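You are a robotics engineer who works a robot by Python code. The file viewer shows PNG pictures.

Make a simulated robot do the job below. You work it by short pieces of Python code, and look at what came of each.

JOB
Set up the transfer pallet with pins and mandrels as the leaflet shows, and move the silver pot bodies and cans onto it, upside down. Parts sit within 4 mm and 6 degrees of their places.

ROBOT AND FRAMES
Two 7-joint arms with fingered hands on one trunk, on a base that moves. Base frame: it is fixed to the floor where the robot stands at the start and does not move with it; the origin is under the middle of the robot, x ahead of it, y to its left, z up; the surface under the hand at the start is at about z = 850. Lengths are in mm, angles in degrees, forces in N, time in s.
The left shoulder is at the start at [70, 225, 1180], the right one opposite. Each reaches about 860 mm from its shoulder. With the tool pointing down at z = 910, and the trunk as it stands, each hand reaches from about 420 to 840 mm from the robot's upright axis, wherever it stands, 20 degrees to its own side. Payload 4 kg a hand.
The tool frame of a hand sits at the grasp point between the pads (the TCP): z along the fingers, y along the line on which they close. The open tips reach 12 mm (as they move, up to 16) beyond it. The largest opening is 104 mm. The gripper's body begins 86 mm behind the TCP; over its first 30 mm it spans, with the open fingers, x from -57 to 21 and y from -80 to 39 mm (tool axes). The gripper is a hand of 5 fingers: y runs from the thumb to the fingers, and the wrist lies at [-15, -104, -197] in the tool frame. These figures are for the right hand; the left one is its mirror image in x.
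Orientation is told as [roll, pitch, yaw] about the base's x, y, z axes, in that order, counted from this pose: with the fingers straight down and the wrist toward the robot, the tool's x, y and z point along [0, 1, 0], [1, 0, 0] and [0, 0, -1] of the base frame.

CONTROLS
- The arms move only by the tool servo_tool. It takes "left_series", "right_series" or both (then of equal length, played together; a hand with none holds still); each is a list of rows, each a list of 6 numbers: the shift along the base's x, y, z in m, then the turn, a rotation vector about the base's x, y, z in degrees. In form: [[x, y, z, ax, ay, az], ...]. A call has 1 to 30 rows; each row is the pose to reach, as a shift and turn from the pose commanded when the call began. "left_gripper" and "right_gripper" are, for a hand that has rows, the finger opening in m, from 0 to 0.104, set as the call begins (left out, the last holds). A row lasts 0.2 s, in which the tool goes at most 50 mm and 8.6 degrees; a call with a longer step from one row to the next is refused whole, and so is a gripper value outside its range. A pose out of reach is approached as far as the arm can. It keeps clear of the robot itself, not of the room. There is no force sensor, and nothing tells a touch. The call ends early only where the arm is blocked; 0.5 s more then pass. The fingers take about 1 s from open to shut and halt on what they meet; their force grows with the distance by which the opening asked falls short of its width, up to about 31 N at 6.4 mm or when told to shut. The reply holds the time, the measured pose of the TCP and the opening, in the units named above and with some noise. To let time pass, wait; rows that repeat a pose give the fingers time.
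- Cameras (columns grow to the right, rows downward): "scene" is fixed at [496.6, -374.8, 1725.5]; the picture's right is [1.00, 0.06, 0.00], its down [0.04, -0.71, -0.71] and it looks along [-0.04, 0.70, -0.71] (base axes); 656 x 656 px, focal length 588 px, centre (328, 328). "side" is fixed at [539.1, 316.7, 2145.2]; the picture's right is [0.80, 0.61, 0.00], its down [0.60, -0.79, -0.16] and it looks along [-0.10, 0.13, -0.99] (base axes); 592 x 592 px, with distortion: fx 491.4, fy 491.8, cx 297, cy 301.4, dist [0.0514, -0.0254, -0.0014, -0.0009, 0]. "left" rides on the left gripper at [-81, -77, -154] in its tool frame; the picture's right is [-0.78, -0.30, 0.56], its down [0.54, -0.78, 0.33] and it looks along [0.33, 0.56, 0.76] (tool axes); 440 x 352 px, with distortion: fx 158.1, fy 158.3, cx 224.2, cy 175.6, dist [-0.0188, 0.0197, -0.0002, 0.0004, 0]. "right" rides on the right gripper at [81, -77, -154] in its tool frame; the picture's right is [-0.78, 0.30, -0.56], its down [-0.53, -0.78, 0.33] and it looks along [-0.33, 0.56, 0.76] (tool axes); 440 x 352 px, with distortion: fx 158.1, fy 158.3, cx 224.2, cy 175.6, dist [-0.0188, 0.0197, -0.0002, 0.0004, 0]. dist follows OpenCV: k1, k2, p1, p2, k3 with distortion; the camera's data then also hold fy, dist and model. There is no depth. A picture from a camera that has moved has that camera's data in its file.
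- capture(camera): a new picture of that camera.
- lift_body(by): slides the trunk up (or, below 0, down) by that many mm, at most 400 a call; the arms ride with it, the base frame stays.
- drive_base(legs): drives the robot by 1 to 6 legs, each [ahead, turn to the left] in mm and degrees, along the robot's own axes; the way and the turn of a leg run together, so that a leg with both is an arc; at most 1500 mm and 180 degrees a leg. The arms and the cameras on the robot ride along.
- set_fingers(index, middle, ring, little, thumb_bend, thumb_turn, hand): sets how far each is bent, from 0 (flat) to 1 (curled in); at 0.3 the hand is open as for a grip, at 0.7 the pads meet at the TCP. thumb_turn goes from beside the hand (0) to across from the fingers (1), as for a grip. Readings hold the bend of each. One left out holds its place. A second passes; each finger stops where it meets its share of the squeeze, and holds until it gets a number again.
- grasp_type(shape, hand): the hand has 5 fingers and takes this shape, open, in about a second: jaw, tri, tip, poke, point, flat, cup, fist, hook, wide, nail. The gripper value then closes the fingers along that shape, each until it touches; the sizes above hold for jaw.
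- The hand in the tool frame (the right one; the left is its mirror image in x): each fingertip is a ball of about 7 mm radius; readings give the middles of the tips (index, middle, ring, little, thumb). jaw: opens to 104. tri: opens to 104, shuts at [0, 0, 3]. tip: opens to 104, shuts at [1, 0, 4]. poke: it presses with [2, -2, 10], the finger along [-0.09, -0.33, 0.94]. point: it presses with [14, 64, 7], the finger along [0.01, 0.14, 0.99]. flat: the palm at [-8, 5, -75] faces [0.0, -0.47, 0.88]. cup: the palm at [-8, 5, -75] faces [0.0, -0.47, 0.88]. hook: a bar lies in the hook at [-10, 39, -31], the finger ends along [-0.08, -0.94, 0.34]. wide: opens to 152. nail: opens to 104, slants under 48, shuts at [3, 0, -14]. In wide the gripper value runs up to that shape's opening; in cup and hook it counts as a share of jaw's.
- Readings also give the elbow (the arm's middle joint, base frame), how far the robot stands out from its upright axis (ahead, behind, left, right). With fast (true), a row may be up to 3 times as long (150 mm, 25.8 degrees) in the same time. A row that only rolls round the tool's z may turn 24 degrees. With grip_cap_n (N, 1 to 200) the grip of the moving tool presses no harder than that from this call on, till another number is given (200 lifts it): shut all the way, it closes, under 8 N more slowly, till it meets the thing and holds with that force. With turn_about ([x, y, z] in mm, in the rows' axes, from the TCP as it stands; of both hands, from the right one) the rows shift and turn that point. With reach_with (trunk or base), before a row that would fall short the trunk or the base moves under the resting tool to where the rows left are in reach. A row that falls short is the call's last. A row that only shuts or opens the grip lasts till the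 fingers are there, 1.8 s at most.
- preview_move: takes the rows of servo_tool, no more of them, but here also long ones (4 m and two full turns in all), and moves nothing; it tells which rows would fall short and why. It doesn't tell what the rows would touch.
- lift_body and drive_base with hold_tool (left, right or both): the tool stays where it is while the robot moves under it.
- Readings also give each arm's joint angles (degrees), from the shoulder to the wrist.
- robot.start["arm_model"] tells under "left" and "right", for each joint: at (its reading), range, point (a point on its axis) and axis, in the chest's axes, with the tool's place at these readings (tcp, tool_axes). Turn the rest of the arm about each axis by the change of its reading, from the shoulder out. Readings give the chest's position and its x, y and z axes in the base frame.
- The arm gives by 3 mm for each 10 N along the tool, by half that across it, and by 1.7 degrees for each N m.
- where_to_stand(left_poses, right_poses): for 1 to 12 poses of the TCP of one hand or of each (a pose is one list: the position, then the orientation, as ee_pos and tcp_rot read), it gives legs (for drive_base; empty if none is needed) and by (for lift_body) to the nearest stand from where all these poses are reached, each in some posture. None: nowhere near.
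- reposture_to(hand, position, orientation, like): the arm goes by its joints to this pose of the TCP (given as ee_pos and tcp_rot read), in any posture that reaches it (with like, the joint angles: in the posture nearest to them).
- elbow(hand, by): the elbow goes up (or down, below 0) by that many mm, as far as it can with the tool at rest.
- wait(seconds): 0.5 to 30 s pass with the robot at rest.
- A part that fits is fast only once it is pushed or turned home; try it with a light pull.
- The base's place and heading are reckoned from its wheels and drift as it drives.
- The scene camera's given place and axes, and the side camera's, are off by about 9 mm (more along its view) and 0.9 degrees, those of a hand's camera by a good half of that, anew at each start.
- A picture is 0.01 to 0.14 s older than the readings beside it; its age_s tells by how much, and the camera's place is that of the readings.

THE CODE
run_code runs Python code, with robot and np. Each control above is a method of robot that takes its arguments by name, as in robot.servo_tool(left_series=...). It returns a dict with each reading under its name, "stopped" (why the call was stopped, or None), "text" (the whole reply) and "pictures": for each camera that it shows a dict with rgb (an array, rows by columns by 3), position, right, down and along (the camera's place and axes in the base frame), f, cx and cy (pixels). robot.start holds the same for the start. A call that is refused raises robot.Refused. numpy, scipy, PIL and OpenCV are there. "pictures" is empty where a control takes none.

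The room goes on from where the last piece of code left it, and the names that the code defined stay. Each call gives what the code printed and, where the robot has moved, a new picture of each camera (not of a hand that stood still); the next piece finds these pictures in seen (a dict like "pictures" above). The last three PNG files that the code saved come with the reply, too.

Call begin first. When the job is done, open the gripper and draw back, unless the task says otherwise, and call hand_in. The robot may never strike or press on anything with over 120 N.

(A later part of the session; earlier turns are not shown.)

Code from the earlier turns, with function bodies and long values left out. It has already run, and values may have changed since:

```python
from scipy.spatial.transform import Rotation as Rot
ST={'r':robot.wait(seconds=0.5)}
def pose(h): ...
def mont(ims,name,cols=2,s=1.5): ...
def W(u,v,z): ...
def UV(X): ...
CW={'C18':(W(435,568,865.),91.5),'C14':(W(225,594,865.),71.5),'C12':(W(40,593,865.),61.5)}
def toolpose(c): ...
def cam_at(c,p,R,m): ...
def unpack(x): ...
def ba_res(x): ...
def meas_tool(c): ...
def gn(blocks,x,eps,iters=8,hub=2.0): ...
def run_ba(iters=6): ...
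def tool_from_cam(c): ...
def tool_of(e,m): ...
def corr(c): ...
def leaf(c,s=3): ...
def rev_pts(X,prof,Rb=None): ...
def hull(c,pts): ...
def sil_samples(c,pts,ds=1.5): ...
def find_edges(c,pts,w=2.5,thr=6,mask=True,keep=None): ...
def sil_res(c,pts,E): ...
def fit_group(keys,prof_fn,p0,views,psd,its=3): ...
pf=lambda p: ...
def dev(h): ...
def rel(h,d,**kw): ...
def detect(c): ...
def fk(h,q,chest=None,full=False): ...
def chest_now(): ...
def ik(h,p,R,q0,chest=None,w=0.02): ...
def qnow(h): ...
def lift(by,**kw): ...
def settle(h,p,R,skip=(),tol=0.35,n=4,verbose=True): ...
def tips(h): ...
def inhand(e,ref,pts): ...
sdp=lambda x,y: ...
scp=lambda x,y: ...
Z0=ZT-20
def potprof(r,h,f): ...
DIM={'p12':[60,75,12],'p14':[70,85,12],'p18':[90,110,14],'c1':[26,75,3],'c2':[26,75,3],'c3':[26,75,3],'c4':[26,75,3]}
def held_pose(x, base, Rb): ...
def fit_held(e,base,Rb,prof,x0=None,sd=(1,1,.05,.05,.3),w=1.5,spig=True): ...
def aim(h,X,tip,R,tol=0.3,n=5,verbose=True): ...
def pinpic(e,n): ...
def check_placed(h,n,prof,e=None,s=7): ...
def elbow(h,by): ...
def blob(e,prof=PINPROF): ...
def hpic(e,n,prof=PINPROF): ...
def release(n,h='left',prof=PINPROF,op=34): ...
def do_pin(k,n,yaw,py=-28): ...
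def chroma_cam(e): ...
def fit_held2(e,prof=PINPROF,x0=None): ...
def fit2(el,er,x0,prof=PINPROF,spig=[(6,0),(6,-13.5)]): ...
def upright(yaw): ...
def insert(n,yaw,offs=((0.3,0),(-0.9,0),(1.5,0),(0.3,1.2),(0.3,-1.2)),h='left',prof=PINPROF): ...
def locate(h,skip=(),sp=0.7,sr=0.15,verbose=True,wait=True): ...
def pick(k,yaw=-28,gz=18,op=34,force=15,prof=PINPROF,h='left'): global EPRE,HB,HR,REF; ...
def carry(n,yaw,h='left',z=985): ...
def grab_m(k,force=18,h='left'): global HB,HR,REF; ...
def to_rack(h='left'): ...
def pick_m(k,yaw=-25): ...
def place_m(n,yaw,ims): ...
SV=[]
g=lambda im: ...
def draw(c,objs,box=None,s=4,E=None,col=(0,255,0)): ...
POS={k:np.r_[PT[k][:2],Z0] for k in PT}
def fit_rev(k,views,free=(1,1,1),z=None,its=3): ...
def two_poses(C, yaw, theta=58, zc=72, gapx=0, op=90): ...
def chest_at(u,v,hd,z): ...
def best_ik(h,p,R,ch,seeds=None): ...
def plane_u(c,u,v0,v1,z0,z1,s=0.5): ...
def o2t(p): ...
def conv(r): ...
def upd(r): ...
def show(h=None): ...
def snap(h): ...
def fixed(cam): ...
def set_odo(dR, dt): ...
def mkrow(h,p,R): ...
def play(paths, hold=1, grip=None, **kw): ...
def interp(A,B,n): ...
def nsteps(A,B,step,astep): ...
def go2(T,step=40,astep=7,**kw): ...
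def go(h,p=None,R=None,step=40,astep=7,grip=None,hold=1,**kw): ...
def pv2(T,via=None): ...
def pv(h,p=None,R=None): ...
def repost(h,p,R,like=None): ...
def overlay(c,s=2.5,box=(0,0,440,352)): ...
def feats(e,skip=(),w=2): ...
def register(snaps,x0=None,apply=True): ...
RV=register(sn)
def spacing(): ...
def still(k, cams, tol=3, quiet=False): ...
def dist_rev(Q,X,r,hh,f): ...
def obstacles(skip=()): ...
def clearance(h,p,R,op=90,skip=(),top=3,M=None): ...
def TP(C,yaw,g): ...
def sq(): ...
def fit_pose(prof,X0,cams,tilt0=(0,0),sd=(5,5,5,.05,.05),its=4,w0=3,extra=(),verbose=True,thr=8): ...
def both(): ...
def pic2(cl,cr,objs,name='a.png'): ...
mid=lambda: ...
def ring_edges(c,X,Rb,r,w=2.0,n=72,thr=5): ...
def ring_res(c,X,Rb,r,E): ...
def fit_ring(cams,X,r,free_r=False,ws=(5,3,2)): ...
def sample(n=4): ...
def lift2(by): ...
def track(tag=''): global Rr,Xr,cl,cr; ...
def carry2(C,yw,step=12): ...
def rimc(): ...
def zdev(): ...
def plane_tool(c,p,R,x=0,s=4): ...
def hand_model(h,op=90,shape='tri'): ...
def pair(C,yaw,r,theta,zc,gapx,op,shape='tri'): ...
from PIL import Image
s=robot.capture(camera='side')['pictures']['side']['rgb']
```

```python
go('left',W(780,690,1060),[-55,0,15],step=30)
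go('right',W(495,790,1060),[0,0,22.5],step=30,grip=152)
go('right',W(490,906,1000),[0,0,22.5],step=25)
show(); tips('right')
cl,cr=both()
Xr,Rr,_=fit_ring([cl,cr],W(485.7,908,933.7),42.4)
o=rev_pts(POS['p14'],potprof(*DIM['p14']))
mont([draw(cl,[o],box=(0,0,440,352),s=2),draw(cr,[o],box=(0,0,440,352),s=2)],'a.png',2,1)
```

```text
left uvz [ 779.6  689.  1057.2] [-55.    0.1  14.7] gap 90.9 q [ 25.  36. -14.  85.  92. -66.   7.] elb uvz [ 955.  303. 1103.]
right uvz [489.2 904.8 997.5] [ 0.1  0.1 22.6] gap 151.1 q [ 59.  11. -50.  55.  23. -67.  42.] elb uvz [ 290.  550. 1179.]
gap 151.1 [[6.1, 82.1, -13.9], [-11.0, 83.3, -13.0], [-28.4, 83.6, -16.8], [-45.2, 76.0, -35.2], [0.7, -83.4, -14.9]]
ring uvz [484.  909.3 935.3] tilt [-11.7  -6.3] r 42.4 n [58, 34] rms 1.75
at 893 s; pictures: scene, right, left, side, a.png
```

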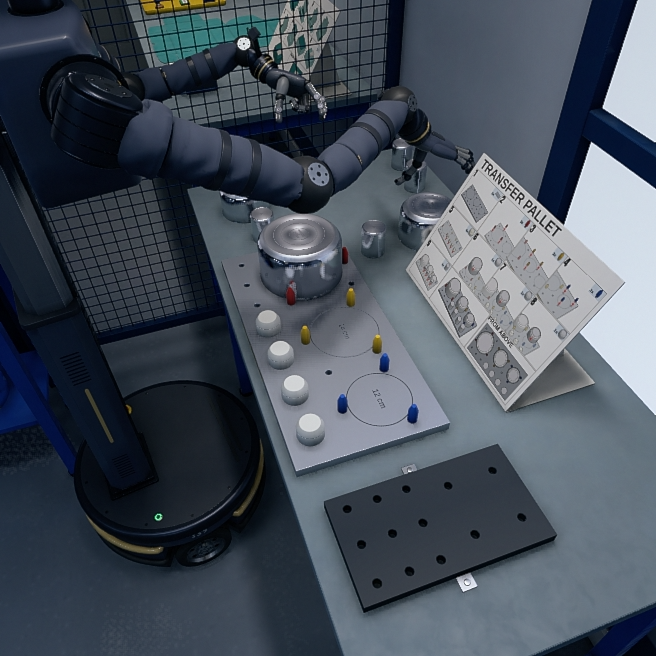

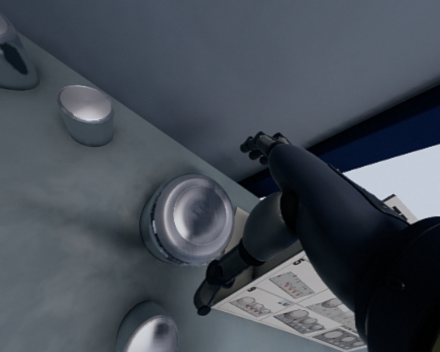

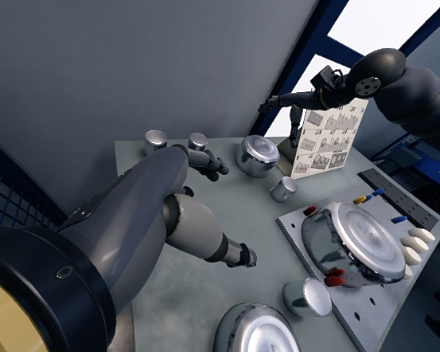

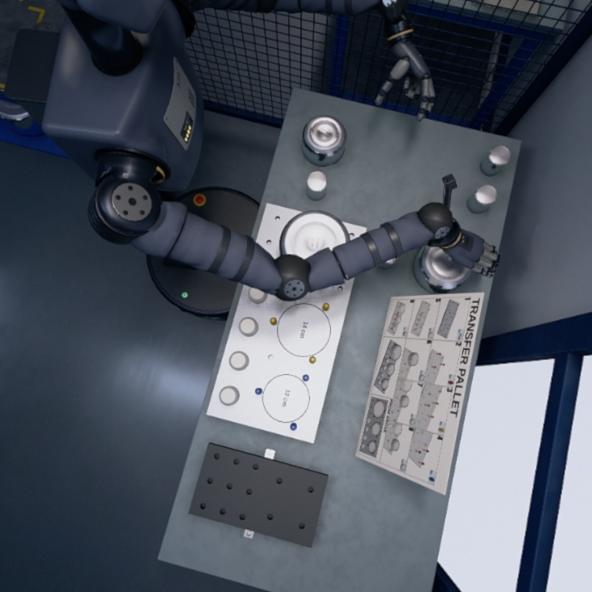

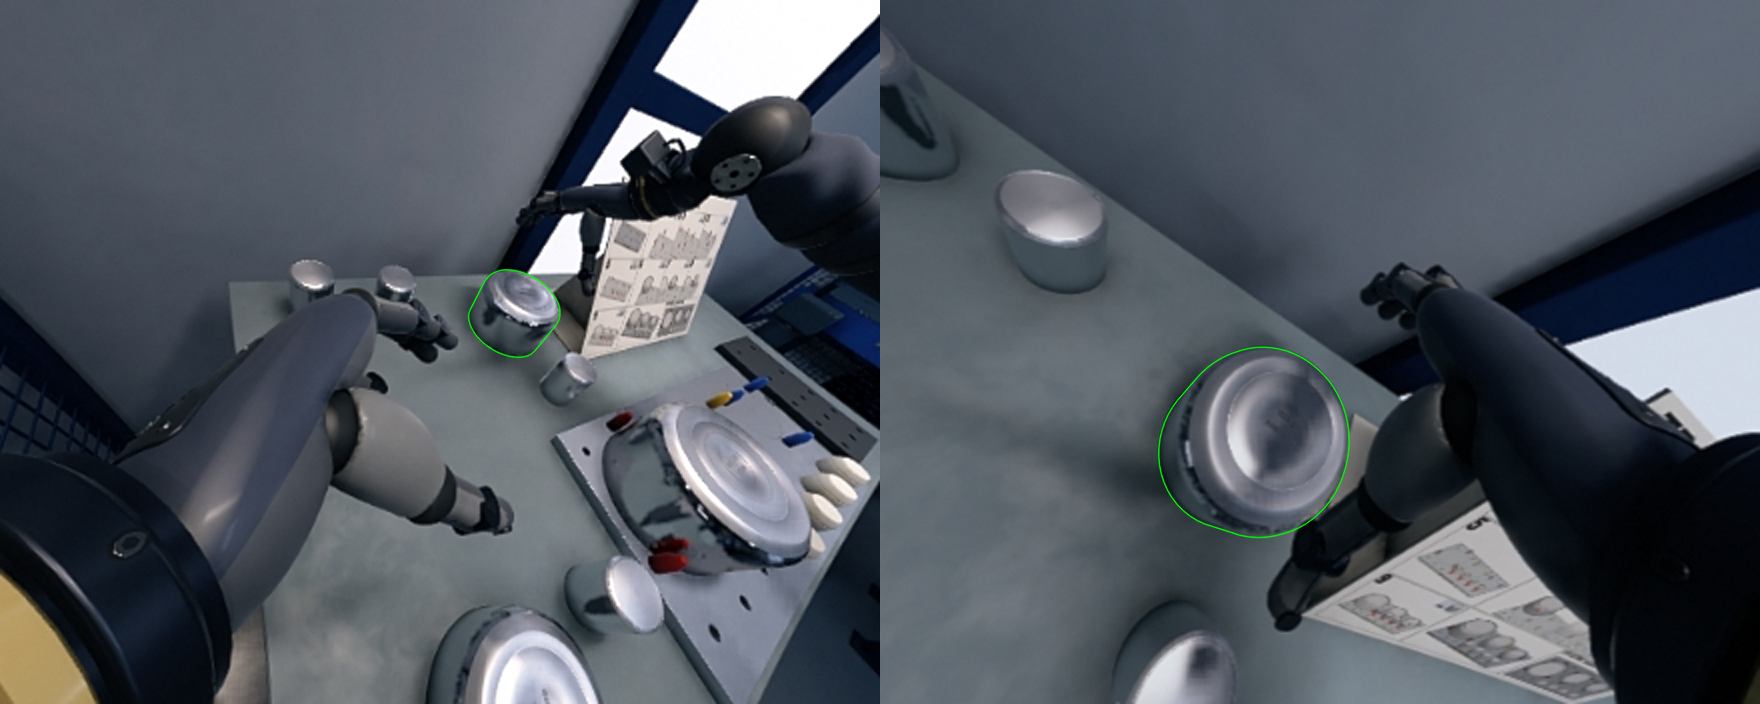

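```python
go('right',W(490.5,907.5,950),step=15); print(dev('right'))
go('right',W(490.5,907.5,925),step=8); print(dev('right')); tips('right')
cl,cr=both()
Xr,Rr,_=fit_ring([cl,cr],W(485.7,908,933.7),42.4)
X,t,oo=fit_pose(potprof(*DIM['p14']),POS['p14'],[cl,cr],sd=(5,5,.5,.002,.002))
p,R=pose('right'); print('pot in tool',(R.T@(X+[0,0,84]-p)).round(1))
mont([draw(cl,[oo],box=(210,70,340,200),s=6),draw(cr,[oo],box=(90,110,290,310),s=3.9)],'a.png',2,1)
```

```text
[-0.6 -0.8  0.  -0.   0.1  0.1]
[ 2.  -0.   0.   0.1  0.   0.1]
gap 151.1 [[6.1, 82.1, -13.9], [-11.0, 83.3, -13.0], [-28.4, 83.6, -16.8], [-45.2, 76.0, -35.2], [0.7, -83.4, -14.9]]
ring uvz [482.7 912.9 933.9] tilt [ -6.8 -11.2] r 42.4 n [65, 19] rms 1.46
fit uvz [485.9 907.  850.6] vs guess [ 0.4  0.9 -0.2] tilt [ 0.1 -0. ] sd [0.1 0.1 0.3] inl [0.89, 0.87]
pot in tool [-4.  -2.  -9.7]
at 896 s; pictures: scene, right, side, a.png
```

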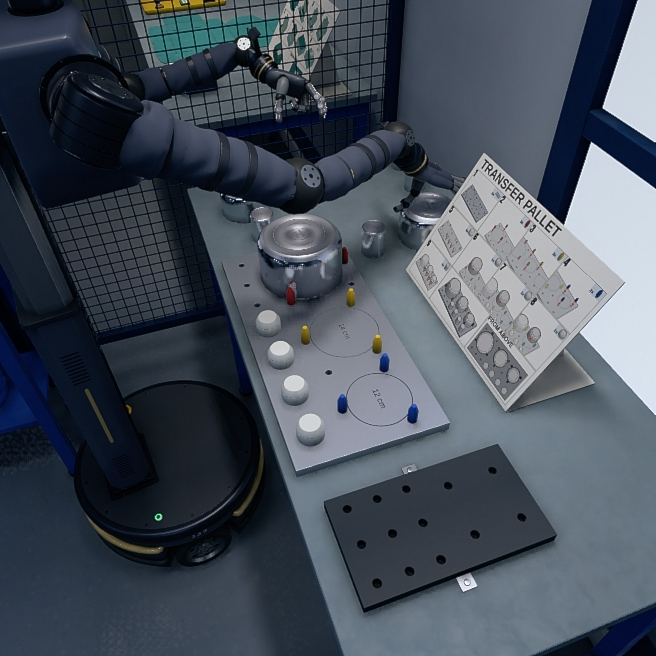

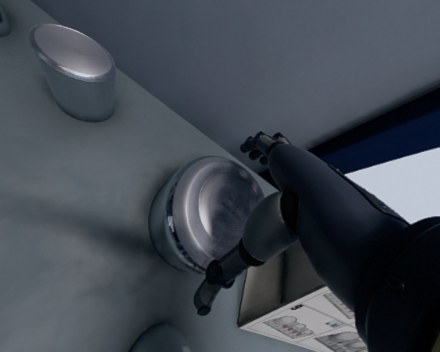

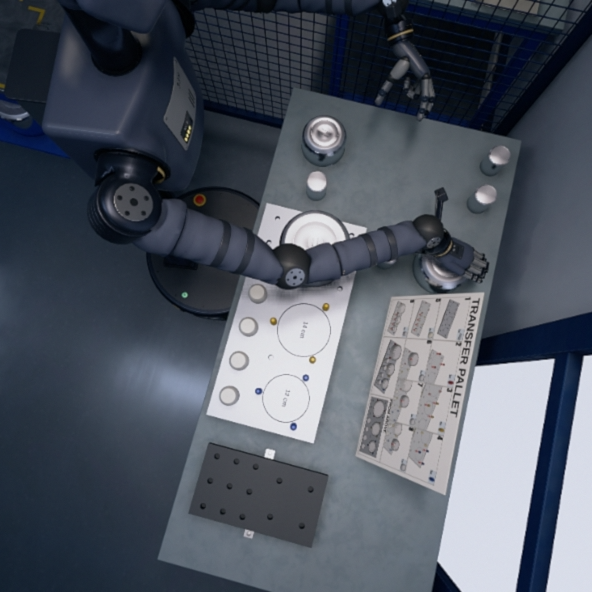

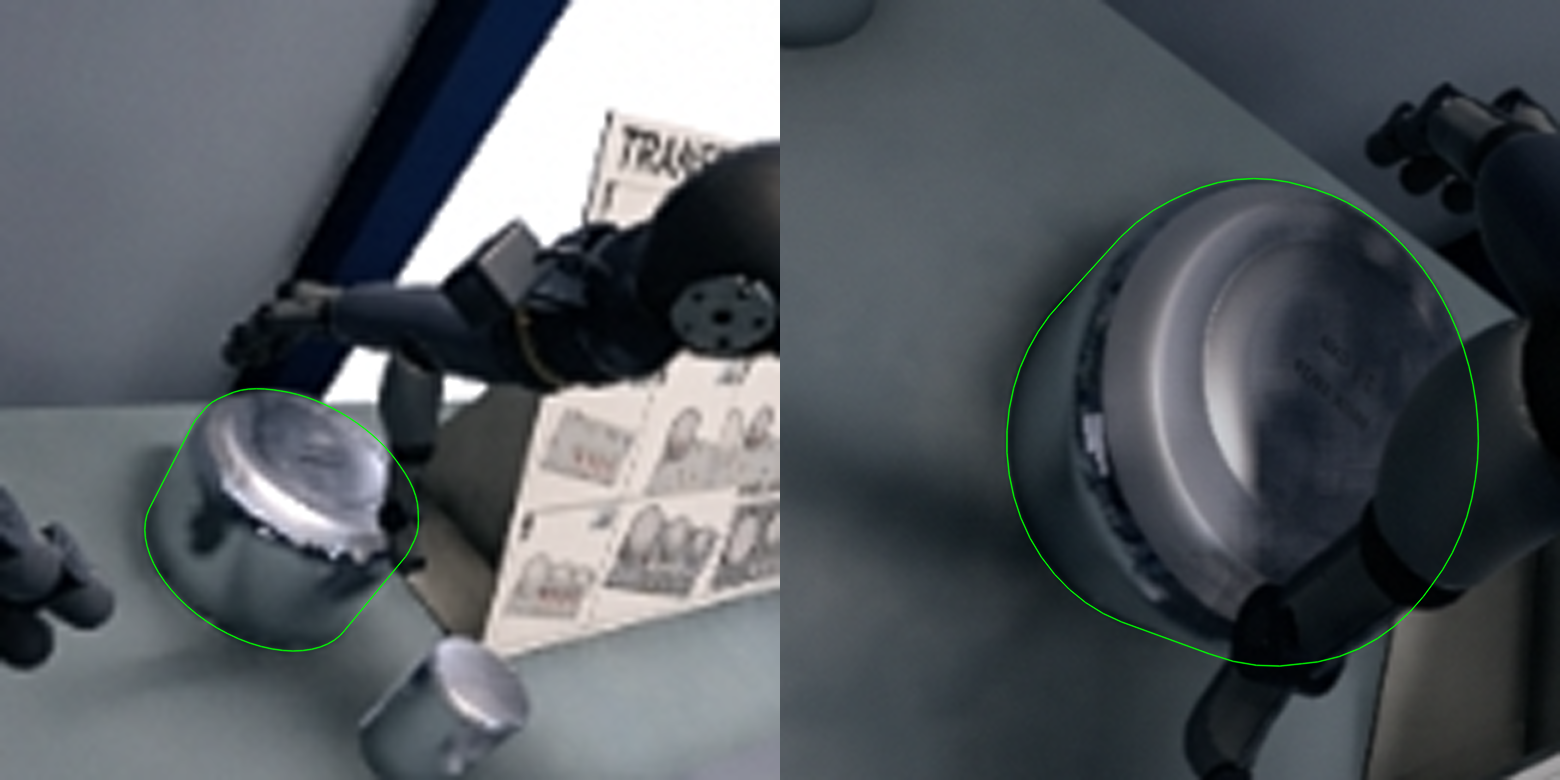

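```python
POS['p14']=np.r_[X[:2],Z0]
t0=np.array(ST['r']['right_fingertips'])
for z in (919,914,910,907,904,901,898,895):
    go('right',W(490,906.5,z),step=5,hold=2)
    t=np.array(ST['r']['right_fingertips']); d=dev('right')
    print(z,d,ST['r']['right_finger_gap'],(t-t0)[:,1:].round(1).tolist())
    if np.abs(t-t0).max()>0.8 or d[2]>2.5: break
cl,cr=both()
mont([draw(cl,[oo],box=(210,70,340,200),s=6),draw(cr,[oo],box=(90,110,290,310),s=3.9)],'a.png',2,1)
```

```text
919 [ 1.2 -0.6 -0.5 -0.   0.1  0.1] 151.1 [[0.0, 0.0], [0.0, 0.0], [0.0, 0.0], [0.0, 0.0], [0.0, 0.0]]
914 [-0.   0.1 -0.1  0.1  0.   0.1] 151.1 [[0.0, 0.0], [0.0, 0.0], [0.0, 0.0], [0.0, 0.0], [0.0, 0.0]]
910 [ 0.9  0.7  0.2 -0.   0.1  0.1] 151.1 [[0.0, 0.0], [0.0, 0.0], [0.0, 0.0], [0.0, 0.0], [-0.8, -0.1]]
at 899 s; pictures: scene, right, side, a.png
```

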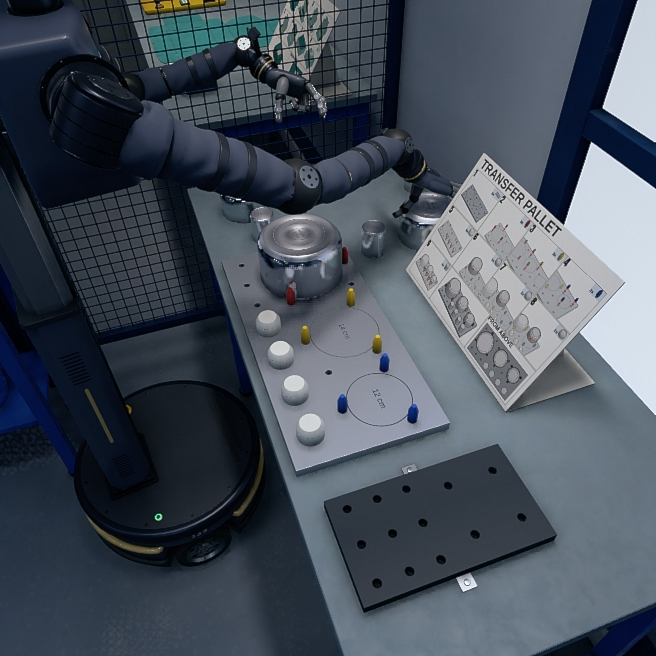

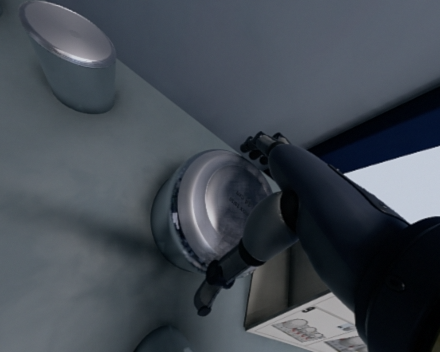

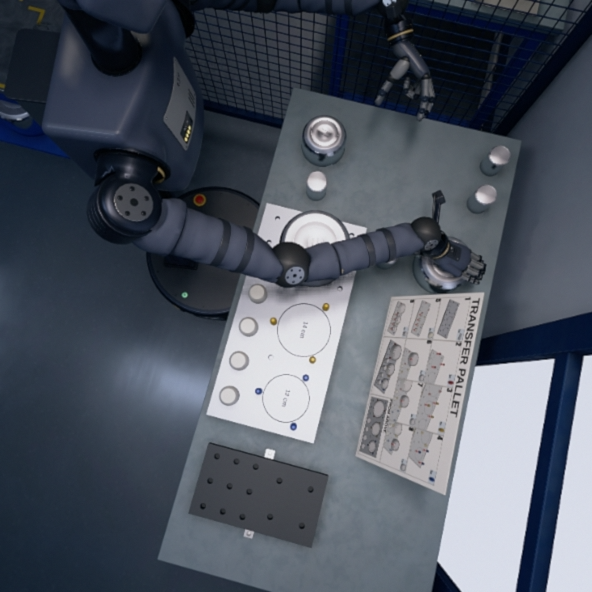

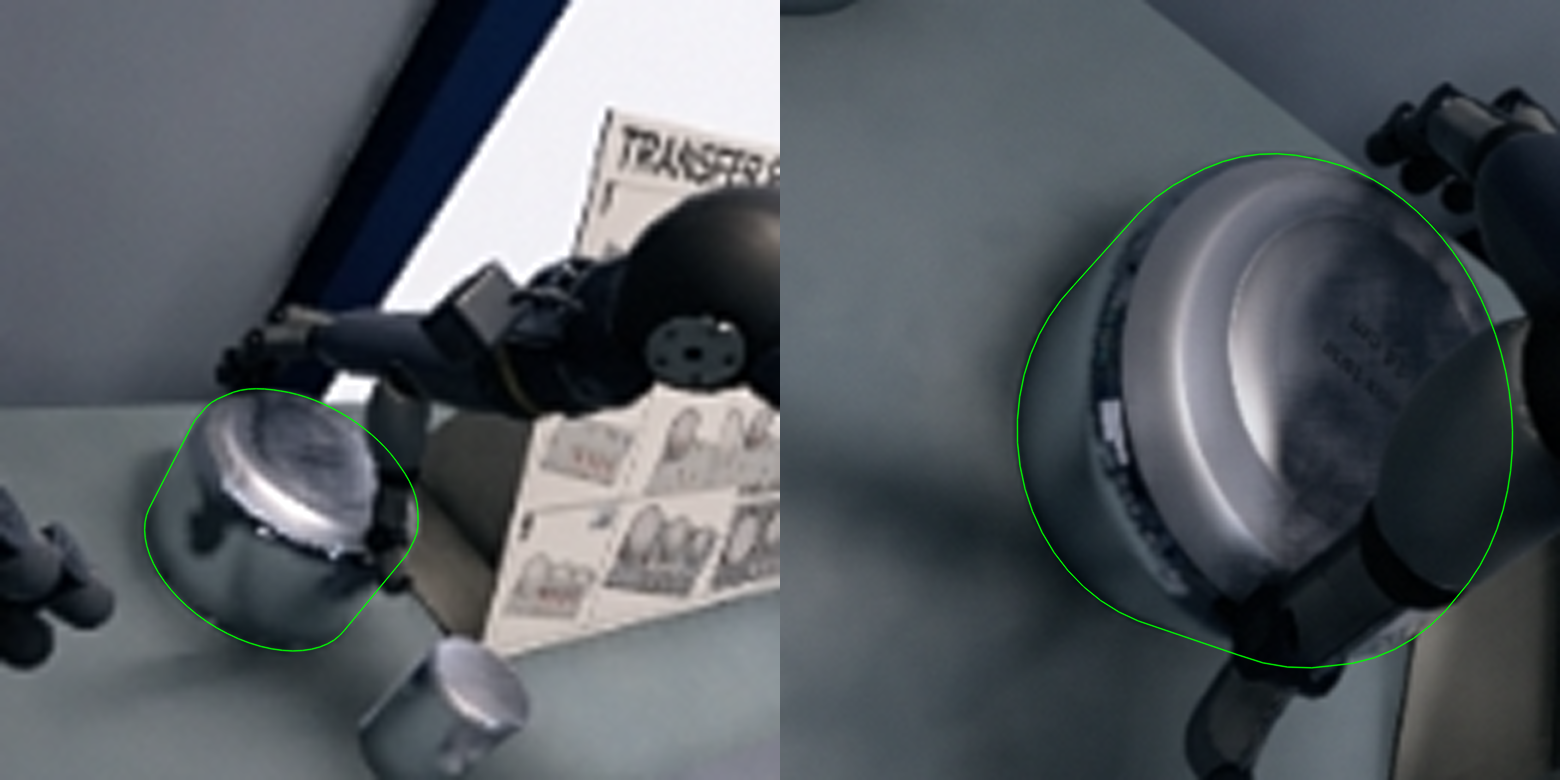

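```python
v=903.5; z=909
for i in range(9):
    go('right',W(490,v,z),step=5,hold=2)
    t=np.array(ST['r']['right_fingertips']); d=dev('right'); e=np.linalg.norm(t-t0,axis=1)
    print(v,z,d,ST['r']['right_finger_gap'],(t-t0)[:,1:].round(1).tolist())
    th,fi=e[4]>0.35,e[:3].max()>0.35
    if (th and fi) or d[2]>2.5: break
    if th: v-=1.5; z-=1
    elif fi: v+=1.5; z-=1
    else: z-=2.5
cl,cr=both()
mont([draw(cl,[oo],box=(210,70,340,200),s=6),draw(cr,[oo],box=(90,110,290,310),s=3.9)],'a.png',2,1)
```

```text
903.5 909 [-0.1  0.8  0.1  0.   0.   0.1] 151.7 [[0.0, 0.0], [0.0, 0.0], [0.0, 0.0], [1.1, -0.7], [-0.2, -0.1]]
902.0 908 [0.2 0.6 1.5 0.1 0.  0.1] 151.7 [[0.0, 0.0], [0.0, 0.0], [0.0, 0.0], [1.1, -0.7], [-0.6, -0.6]]
900.5 907 [-1.7  1.8  0.9  0.   0.   0.1] 151.7 [[0.0, 0.0], [0.0, 0.0], [0.0, 0.0], [1.1, -0.7], [-0.6, -0.6]]
899.0 906 [ 1.  -0.5 -1.5  0.   0.   0.1] 151.7 [[0.0, 0.0], [0.0, 0.0], [0.0, 0.0], [1.3, -1.2], [-0.6, -0.6]]
897.5 905 [0.7 1.7 1.  0.  0.  0.2] 151.8 [[0.9, -1.1], [-0.2, -0.6], [0.0, 0.0], [1.3, -1.2], [-0.6, -0.6]]
at 903 s; pictures: scene, right, side, a.png
```

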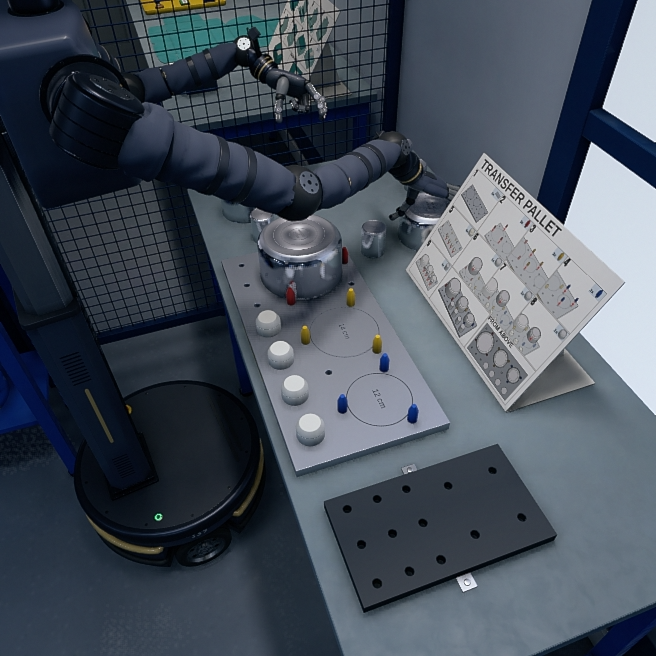

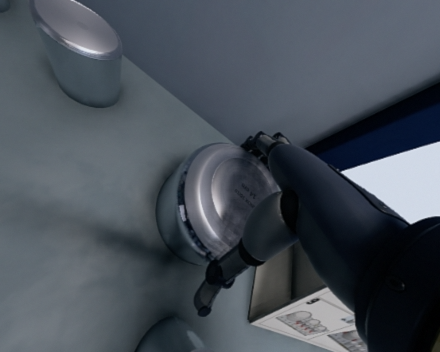

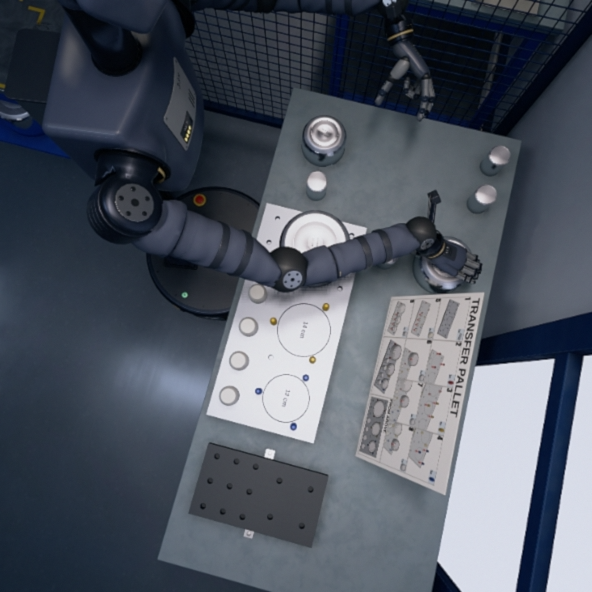

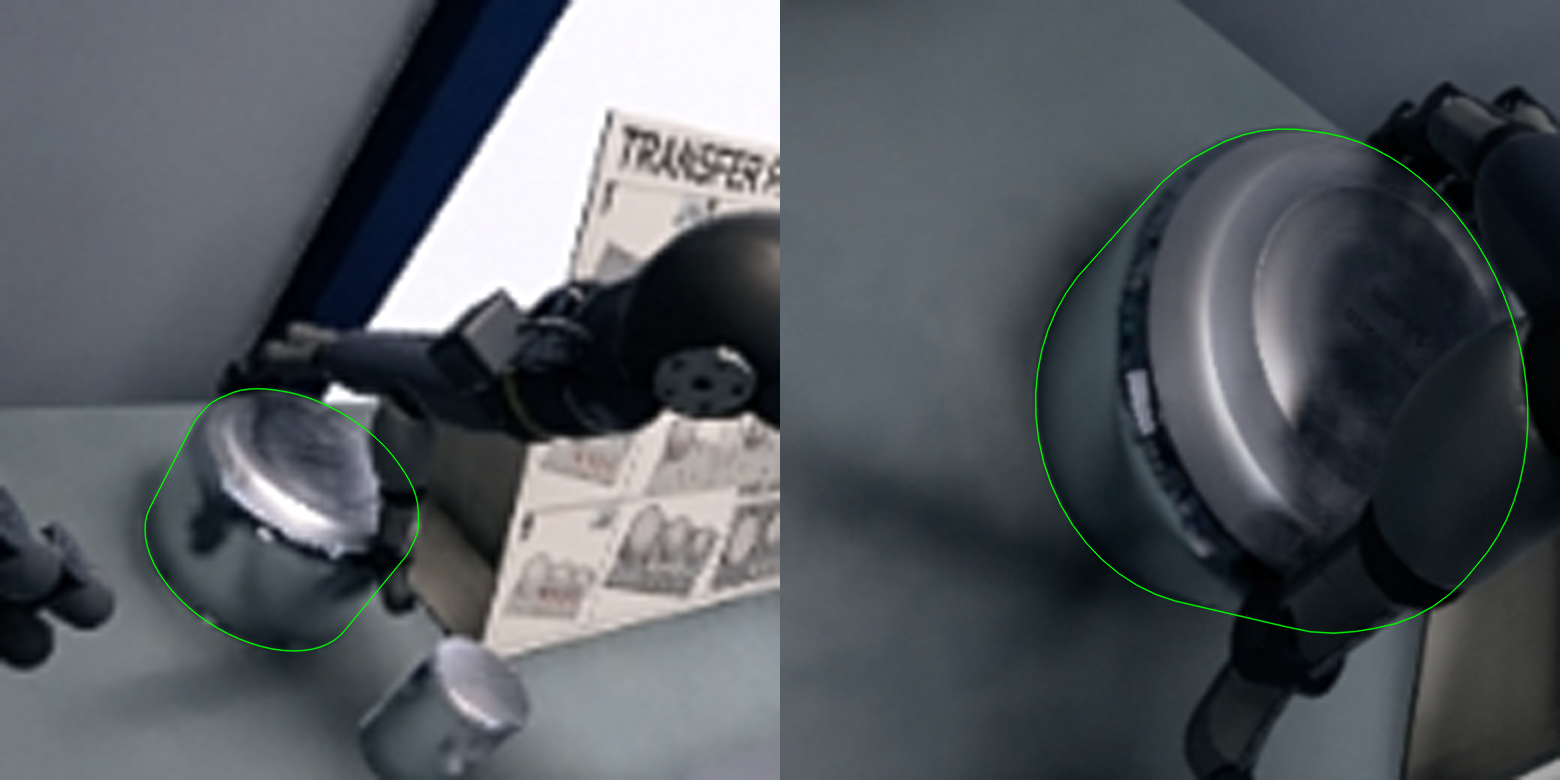

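```python
for v,z in [(903,905),(904,902),(904,899),(904,896),(904,893)]:
    go('right',W(490,v,z),step=5,hold=2)
    t=np.array(ST['r']['right_fingertips']); d=dev('right'); e=np.linalg.norm(t-t0,axis=1)
    print(v,z,d,ST['r']['right_finger_gap'],(t-t0)[:,1:].round(1).tolist())
    if e[[0,1,4]].max()>2.2 or d[2]>2.8: break
cl,cr=both()
X,t_,oo2=fit_pose(potprof(*DIM['p14']),POS['p14'],[cl,cr],sd=(5,5,.5,.002,.002))
p,R=pose('right'); print('pot in tool',(R.T@(X+[0,0,84]-p)).round(1))
mont([g(draw(cl,[oo],box=(210,70,340,200),s=6)),g(draw(cr,[oo],box=(110,110,310,330),s=3.55))],'a.png',2,1)
```

```text
903 905 [-0.4 -0.5 -0.6 -0.1  0.3  0. ] 151.6 [[0.5, 0.1], [-0.8, -1.0], [0.0, 0.0], [0.5, -1.8], [-0.7, 0.2]]
904 902 [-1.1  0.2  0.6 -0.1  0.3  0. ] 151.7 [[0.5, 0.1], [-0.1, -1.1], [0.0, 0.0], [0.5, -1.8], [-0.7, -1.2]]
904 899 [ 0.6  0.7  2.9 -0.1  0.3  0.1] 151.2 [[0.5, 0.1], [-0.1, -1.1], [0.0, 0.0], [0.5, -1.8], [-0.9, -0.1]]
fit uvz [485.5 909.7 849. ] vs guess [-0.4  2.7 -1.8] tilt [0. 0.] sd [0.1 0.1 0.3] inl [0.84, 0.91]
pot in tool [ -4.8   4.5 -31.2]
at 906 s; pictures: scene, right, side, a.png
```

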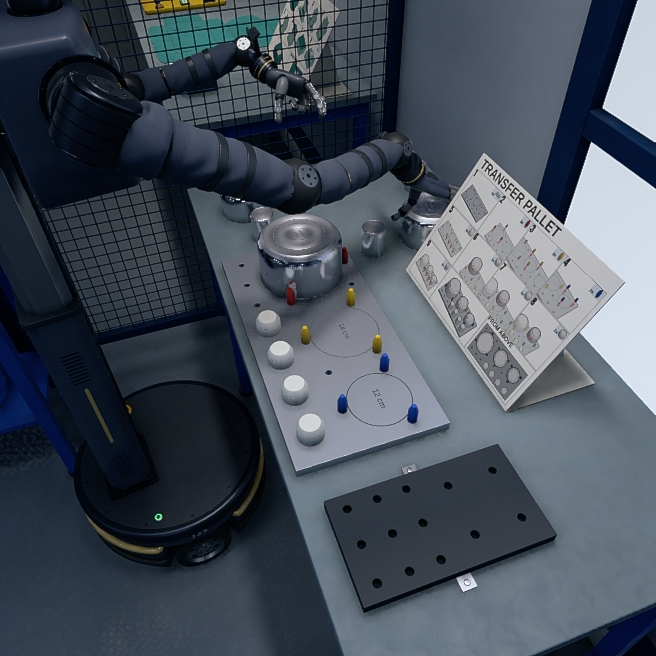

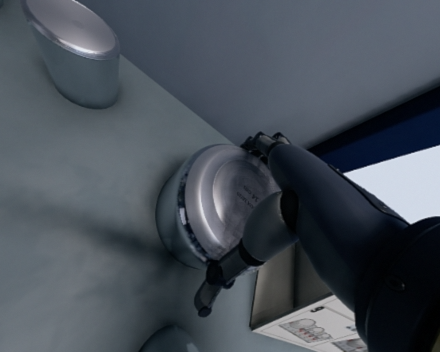

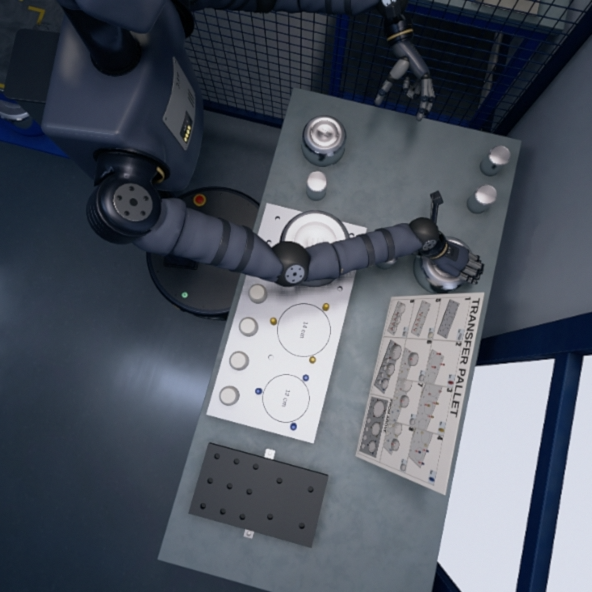

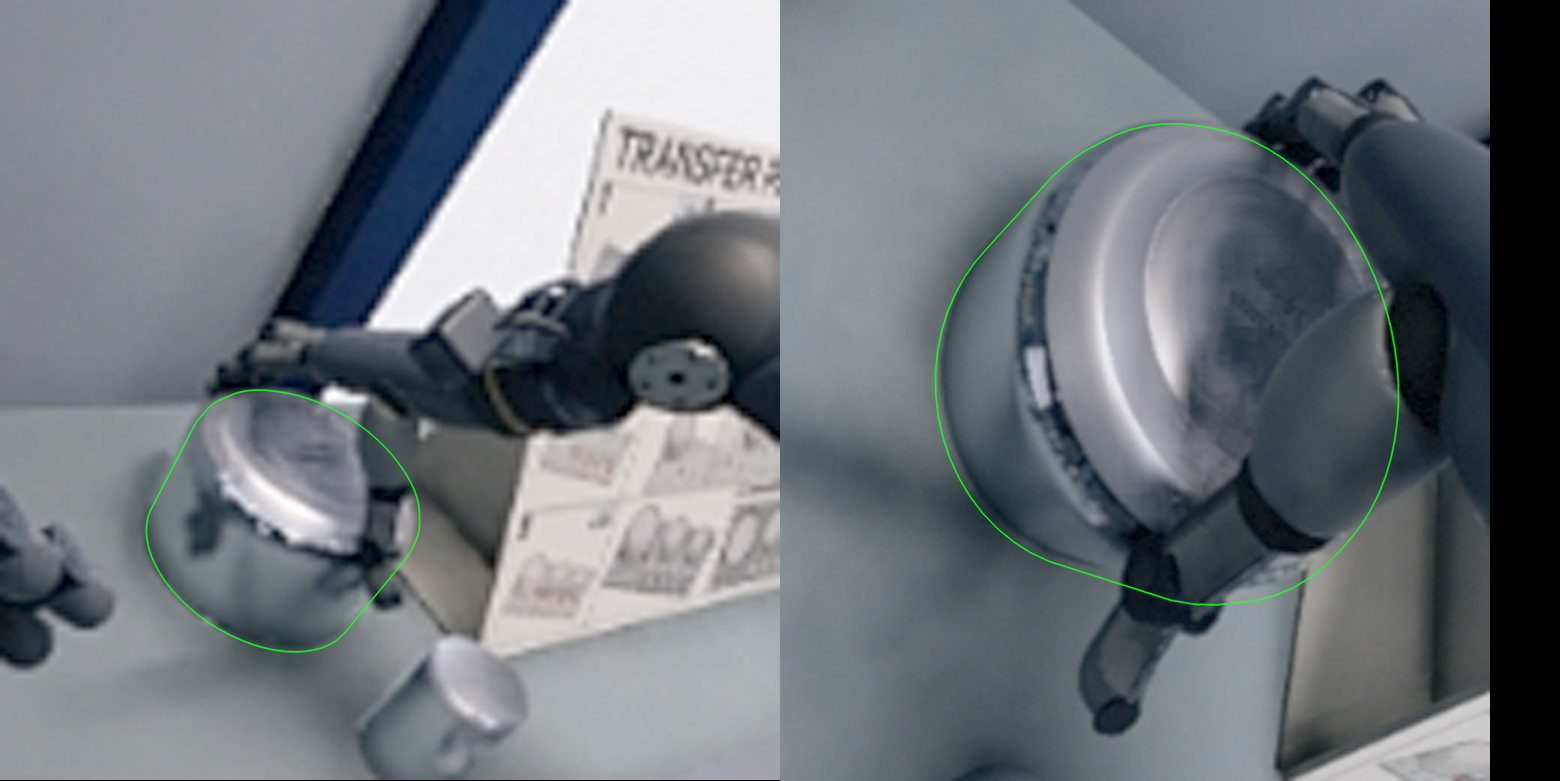

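```python
go('right',W(490,905,902),step=5,hold=1)
go('right',grip=120,hold=6,grip_cap_n=30)
print(dev('right')); tips('right')
print({k:v for k,v in ST['r'].items() if 'right' in k and k not in('pictures',)})
cl,cr=both()
X,t_,oo2=fit_pose(potprof(*DIM['p14']),POS['p14'],[cl,cr],sd=(5,5,3,.02,.02))
p,R=pose('right'); print('pot in tool',(R.T@(X+[0,0,84]-p)).round(1))
mont([g(draw(cl,[oo],box=(210,70,340,200),s=6)),g(draw(cr,[oo],box=(110,110,310,330),s=3.55))],'a.png',2,1)
```

```text
dev right [ 2.   3.7  5.   0.4 -0.7  0.4]
[ 2.   3.7  5.   0.4 -0.7  0.4]
gap 141.9 [[6.0, 75.8, -8.5], [-11.1, 77.1, -9.1], [-27.7, 74.8, -7.9], [-42.5, 66.9, -28.0], [-0.3, -78.8, -10.2]]
{'right_ee_pos': [np.float64(650.59), np.float64(802.73), np.float64(907.0)], 'right_tcp_rot': [np.float64(0.1), np.float64(-0.8), np.float64(22.932)], 'right_finger_gap': 141.9, 'right_shape': 'wide', 'right_bend': [0.2, 0.2, 0.2, 0.16, 0.0, 1.0], 'right_fingertips': [[6.0, 75.8, -8.5], [-11.1, 77.1, -9.1], [-27.7, 74.8, -7.9], [-42.5, 66.9, -28.0], [-0.3, -78.8, -10.2]], 'right_joint angles': [55.7, 6.2, -53.2, 39.9, 19.5, -51.6, 43.7], 'right_elbow': [np.float64(376.0), np.float64(501.0), np.float64(1161.0)], "right joints allow a turn about the tool's z of": [30.0, -40.0]}
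fit uvz [486.7 909.7 849.4] vs guess [ 0.8  2.7 -1.4] tilt [0.5 0.7] sd [0.2 0.2 0.3] inl [0.84, 0.93]
pot in tool [ -5.8   1.4 -26.9]
at 910 s; pictures: scene, right, side, a.png
```

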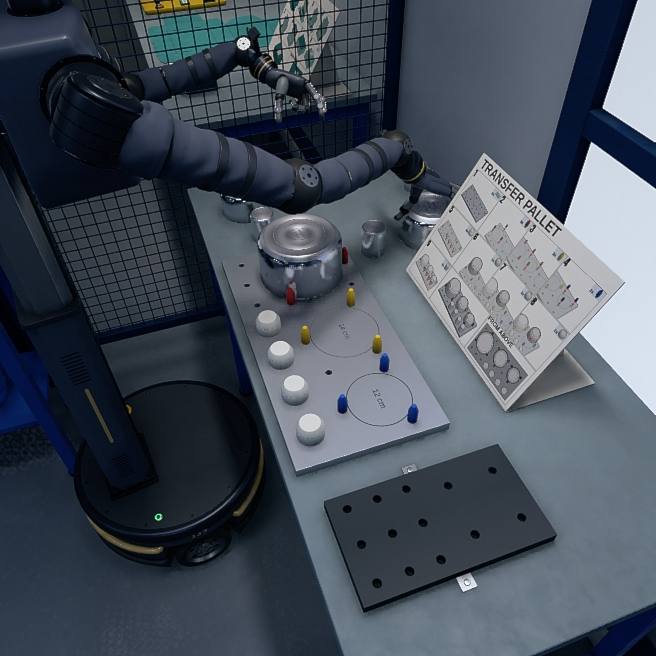

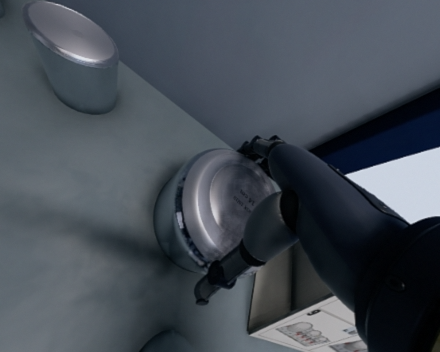

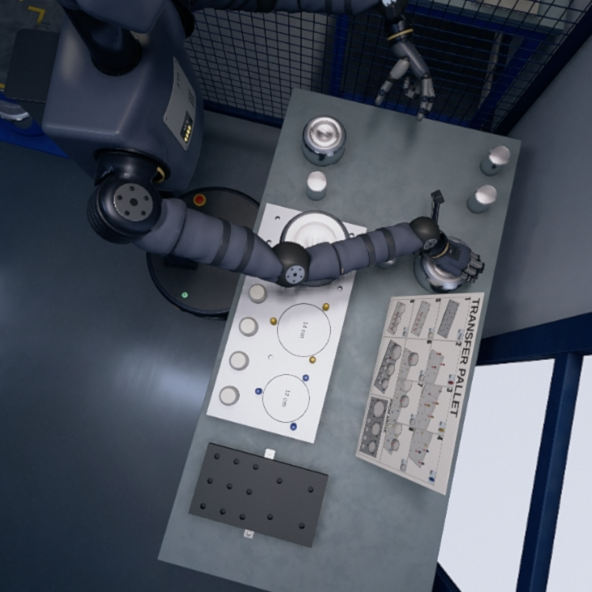

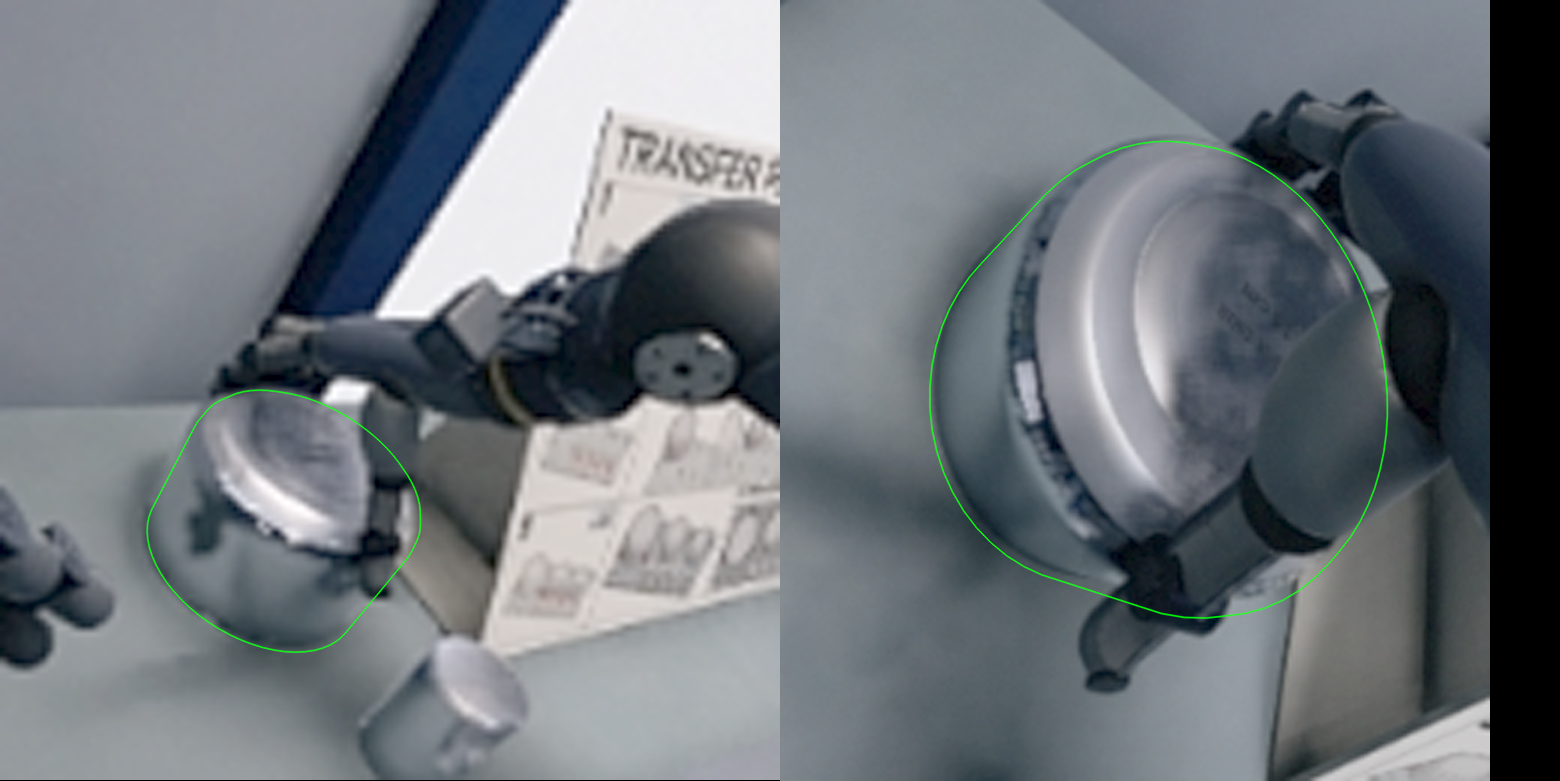

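```python
def potin(h,k,cams,Xg,sd=(5,5,5,.05,.05)):
    X,t_,o=fit_pose(potprof(*DIM[k]),Xg,cams,sd=sd)
    p,R=pose(h); Rb=Rot.from_rotvec([t_[0],t_[1],0]).as_matrix(); print('   pot top in tool',(R.T@(X+Rb[:,2]*DIM[k][1]-p)).round(1),'gap',ST['r'][h+'_finger_gap'],'dev',dev(h)); return X,o
for z in (906,909,912):
    go('right',W(492,907,z),step=2,hold=2)
    cl,cr=both(); X,o=potin('right','p14',[cl,cr],X)
    if ST['r']['right_finger_gap']<138: break
tips('right')
mont([g(draw(cl,[o],box=(210,70,340,200),s=6)),g(draw(cr,[o],box=(110,110,310,330),s=3.55))],'a.png',2,1)
```

```text
fit uvz [486.7 910.4 848.9] vs guess [-0.1  0.7 -0.5] tilt [0.8 0.6] sd [0.2 0.2 0.3] inl [0.84, 0.84]
   pot top in tool [ -7.    1.7 -23.9] gap 140.4 dev [ 1.9  1.2  3.   0.2 -0.5  0.4]
fit uvz [486.1 908.6 848.7] vs guess [-0.6 -1.8 -0.2] tilt [ 0.9 -0.7] sd [0.2 0.2 0.3] inl [0.8, 0.92]
   pot top in tool [ -5.2  -0.7 -21.2] gap 131.5 dev [ 1.4 -1.   2.5  0.1 -0.1  0.3]
gap 131.5 [[5.7, 72.9, -5.7], [-10.8, 74.8, -7.0], [-28.0, 71.8, -7.4], [-42.4, 65.6, -24.5], [-0.1, -73.0, -5.0]]
at 913 s; pictures: scene, right, side, a.png
```

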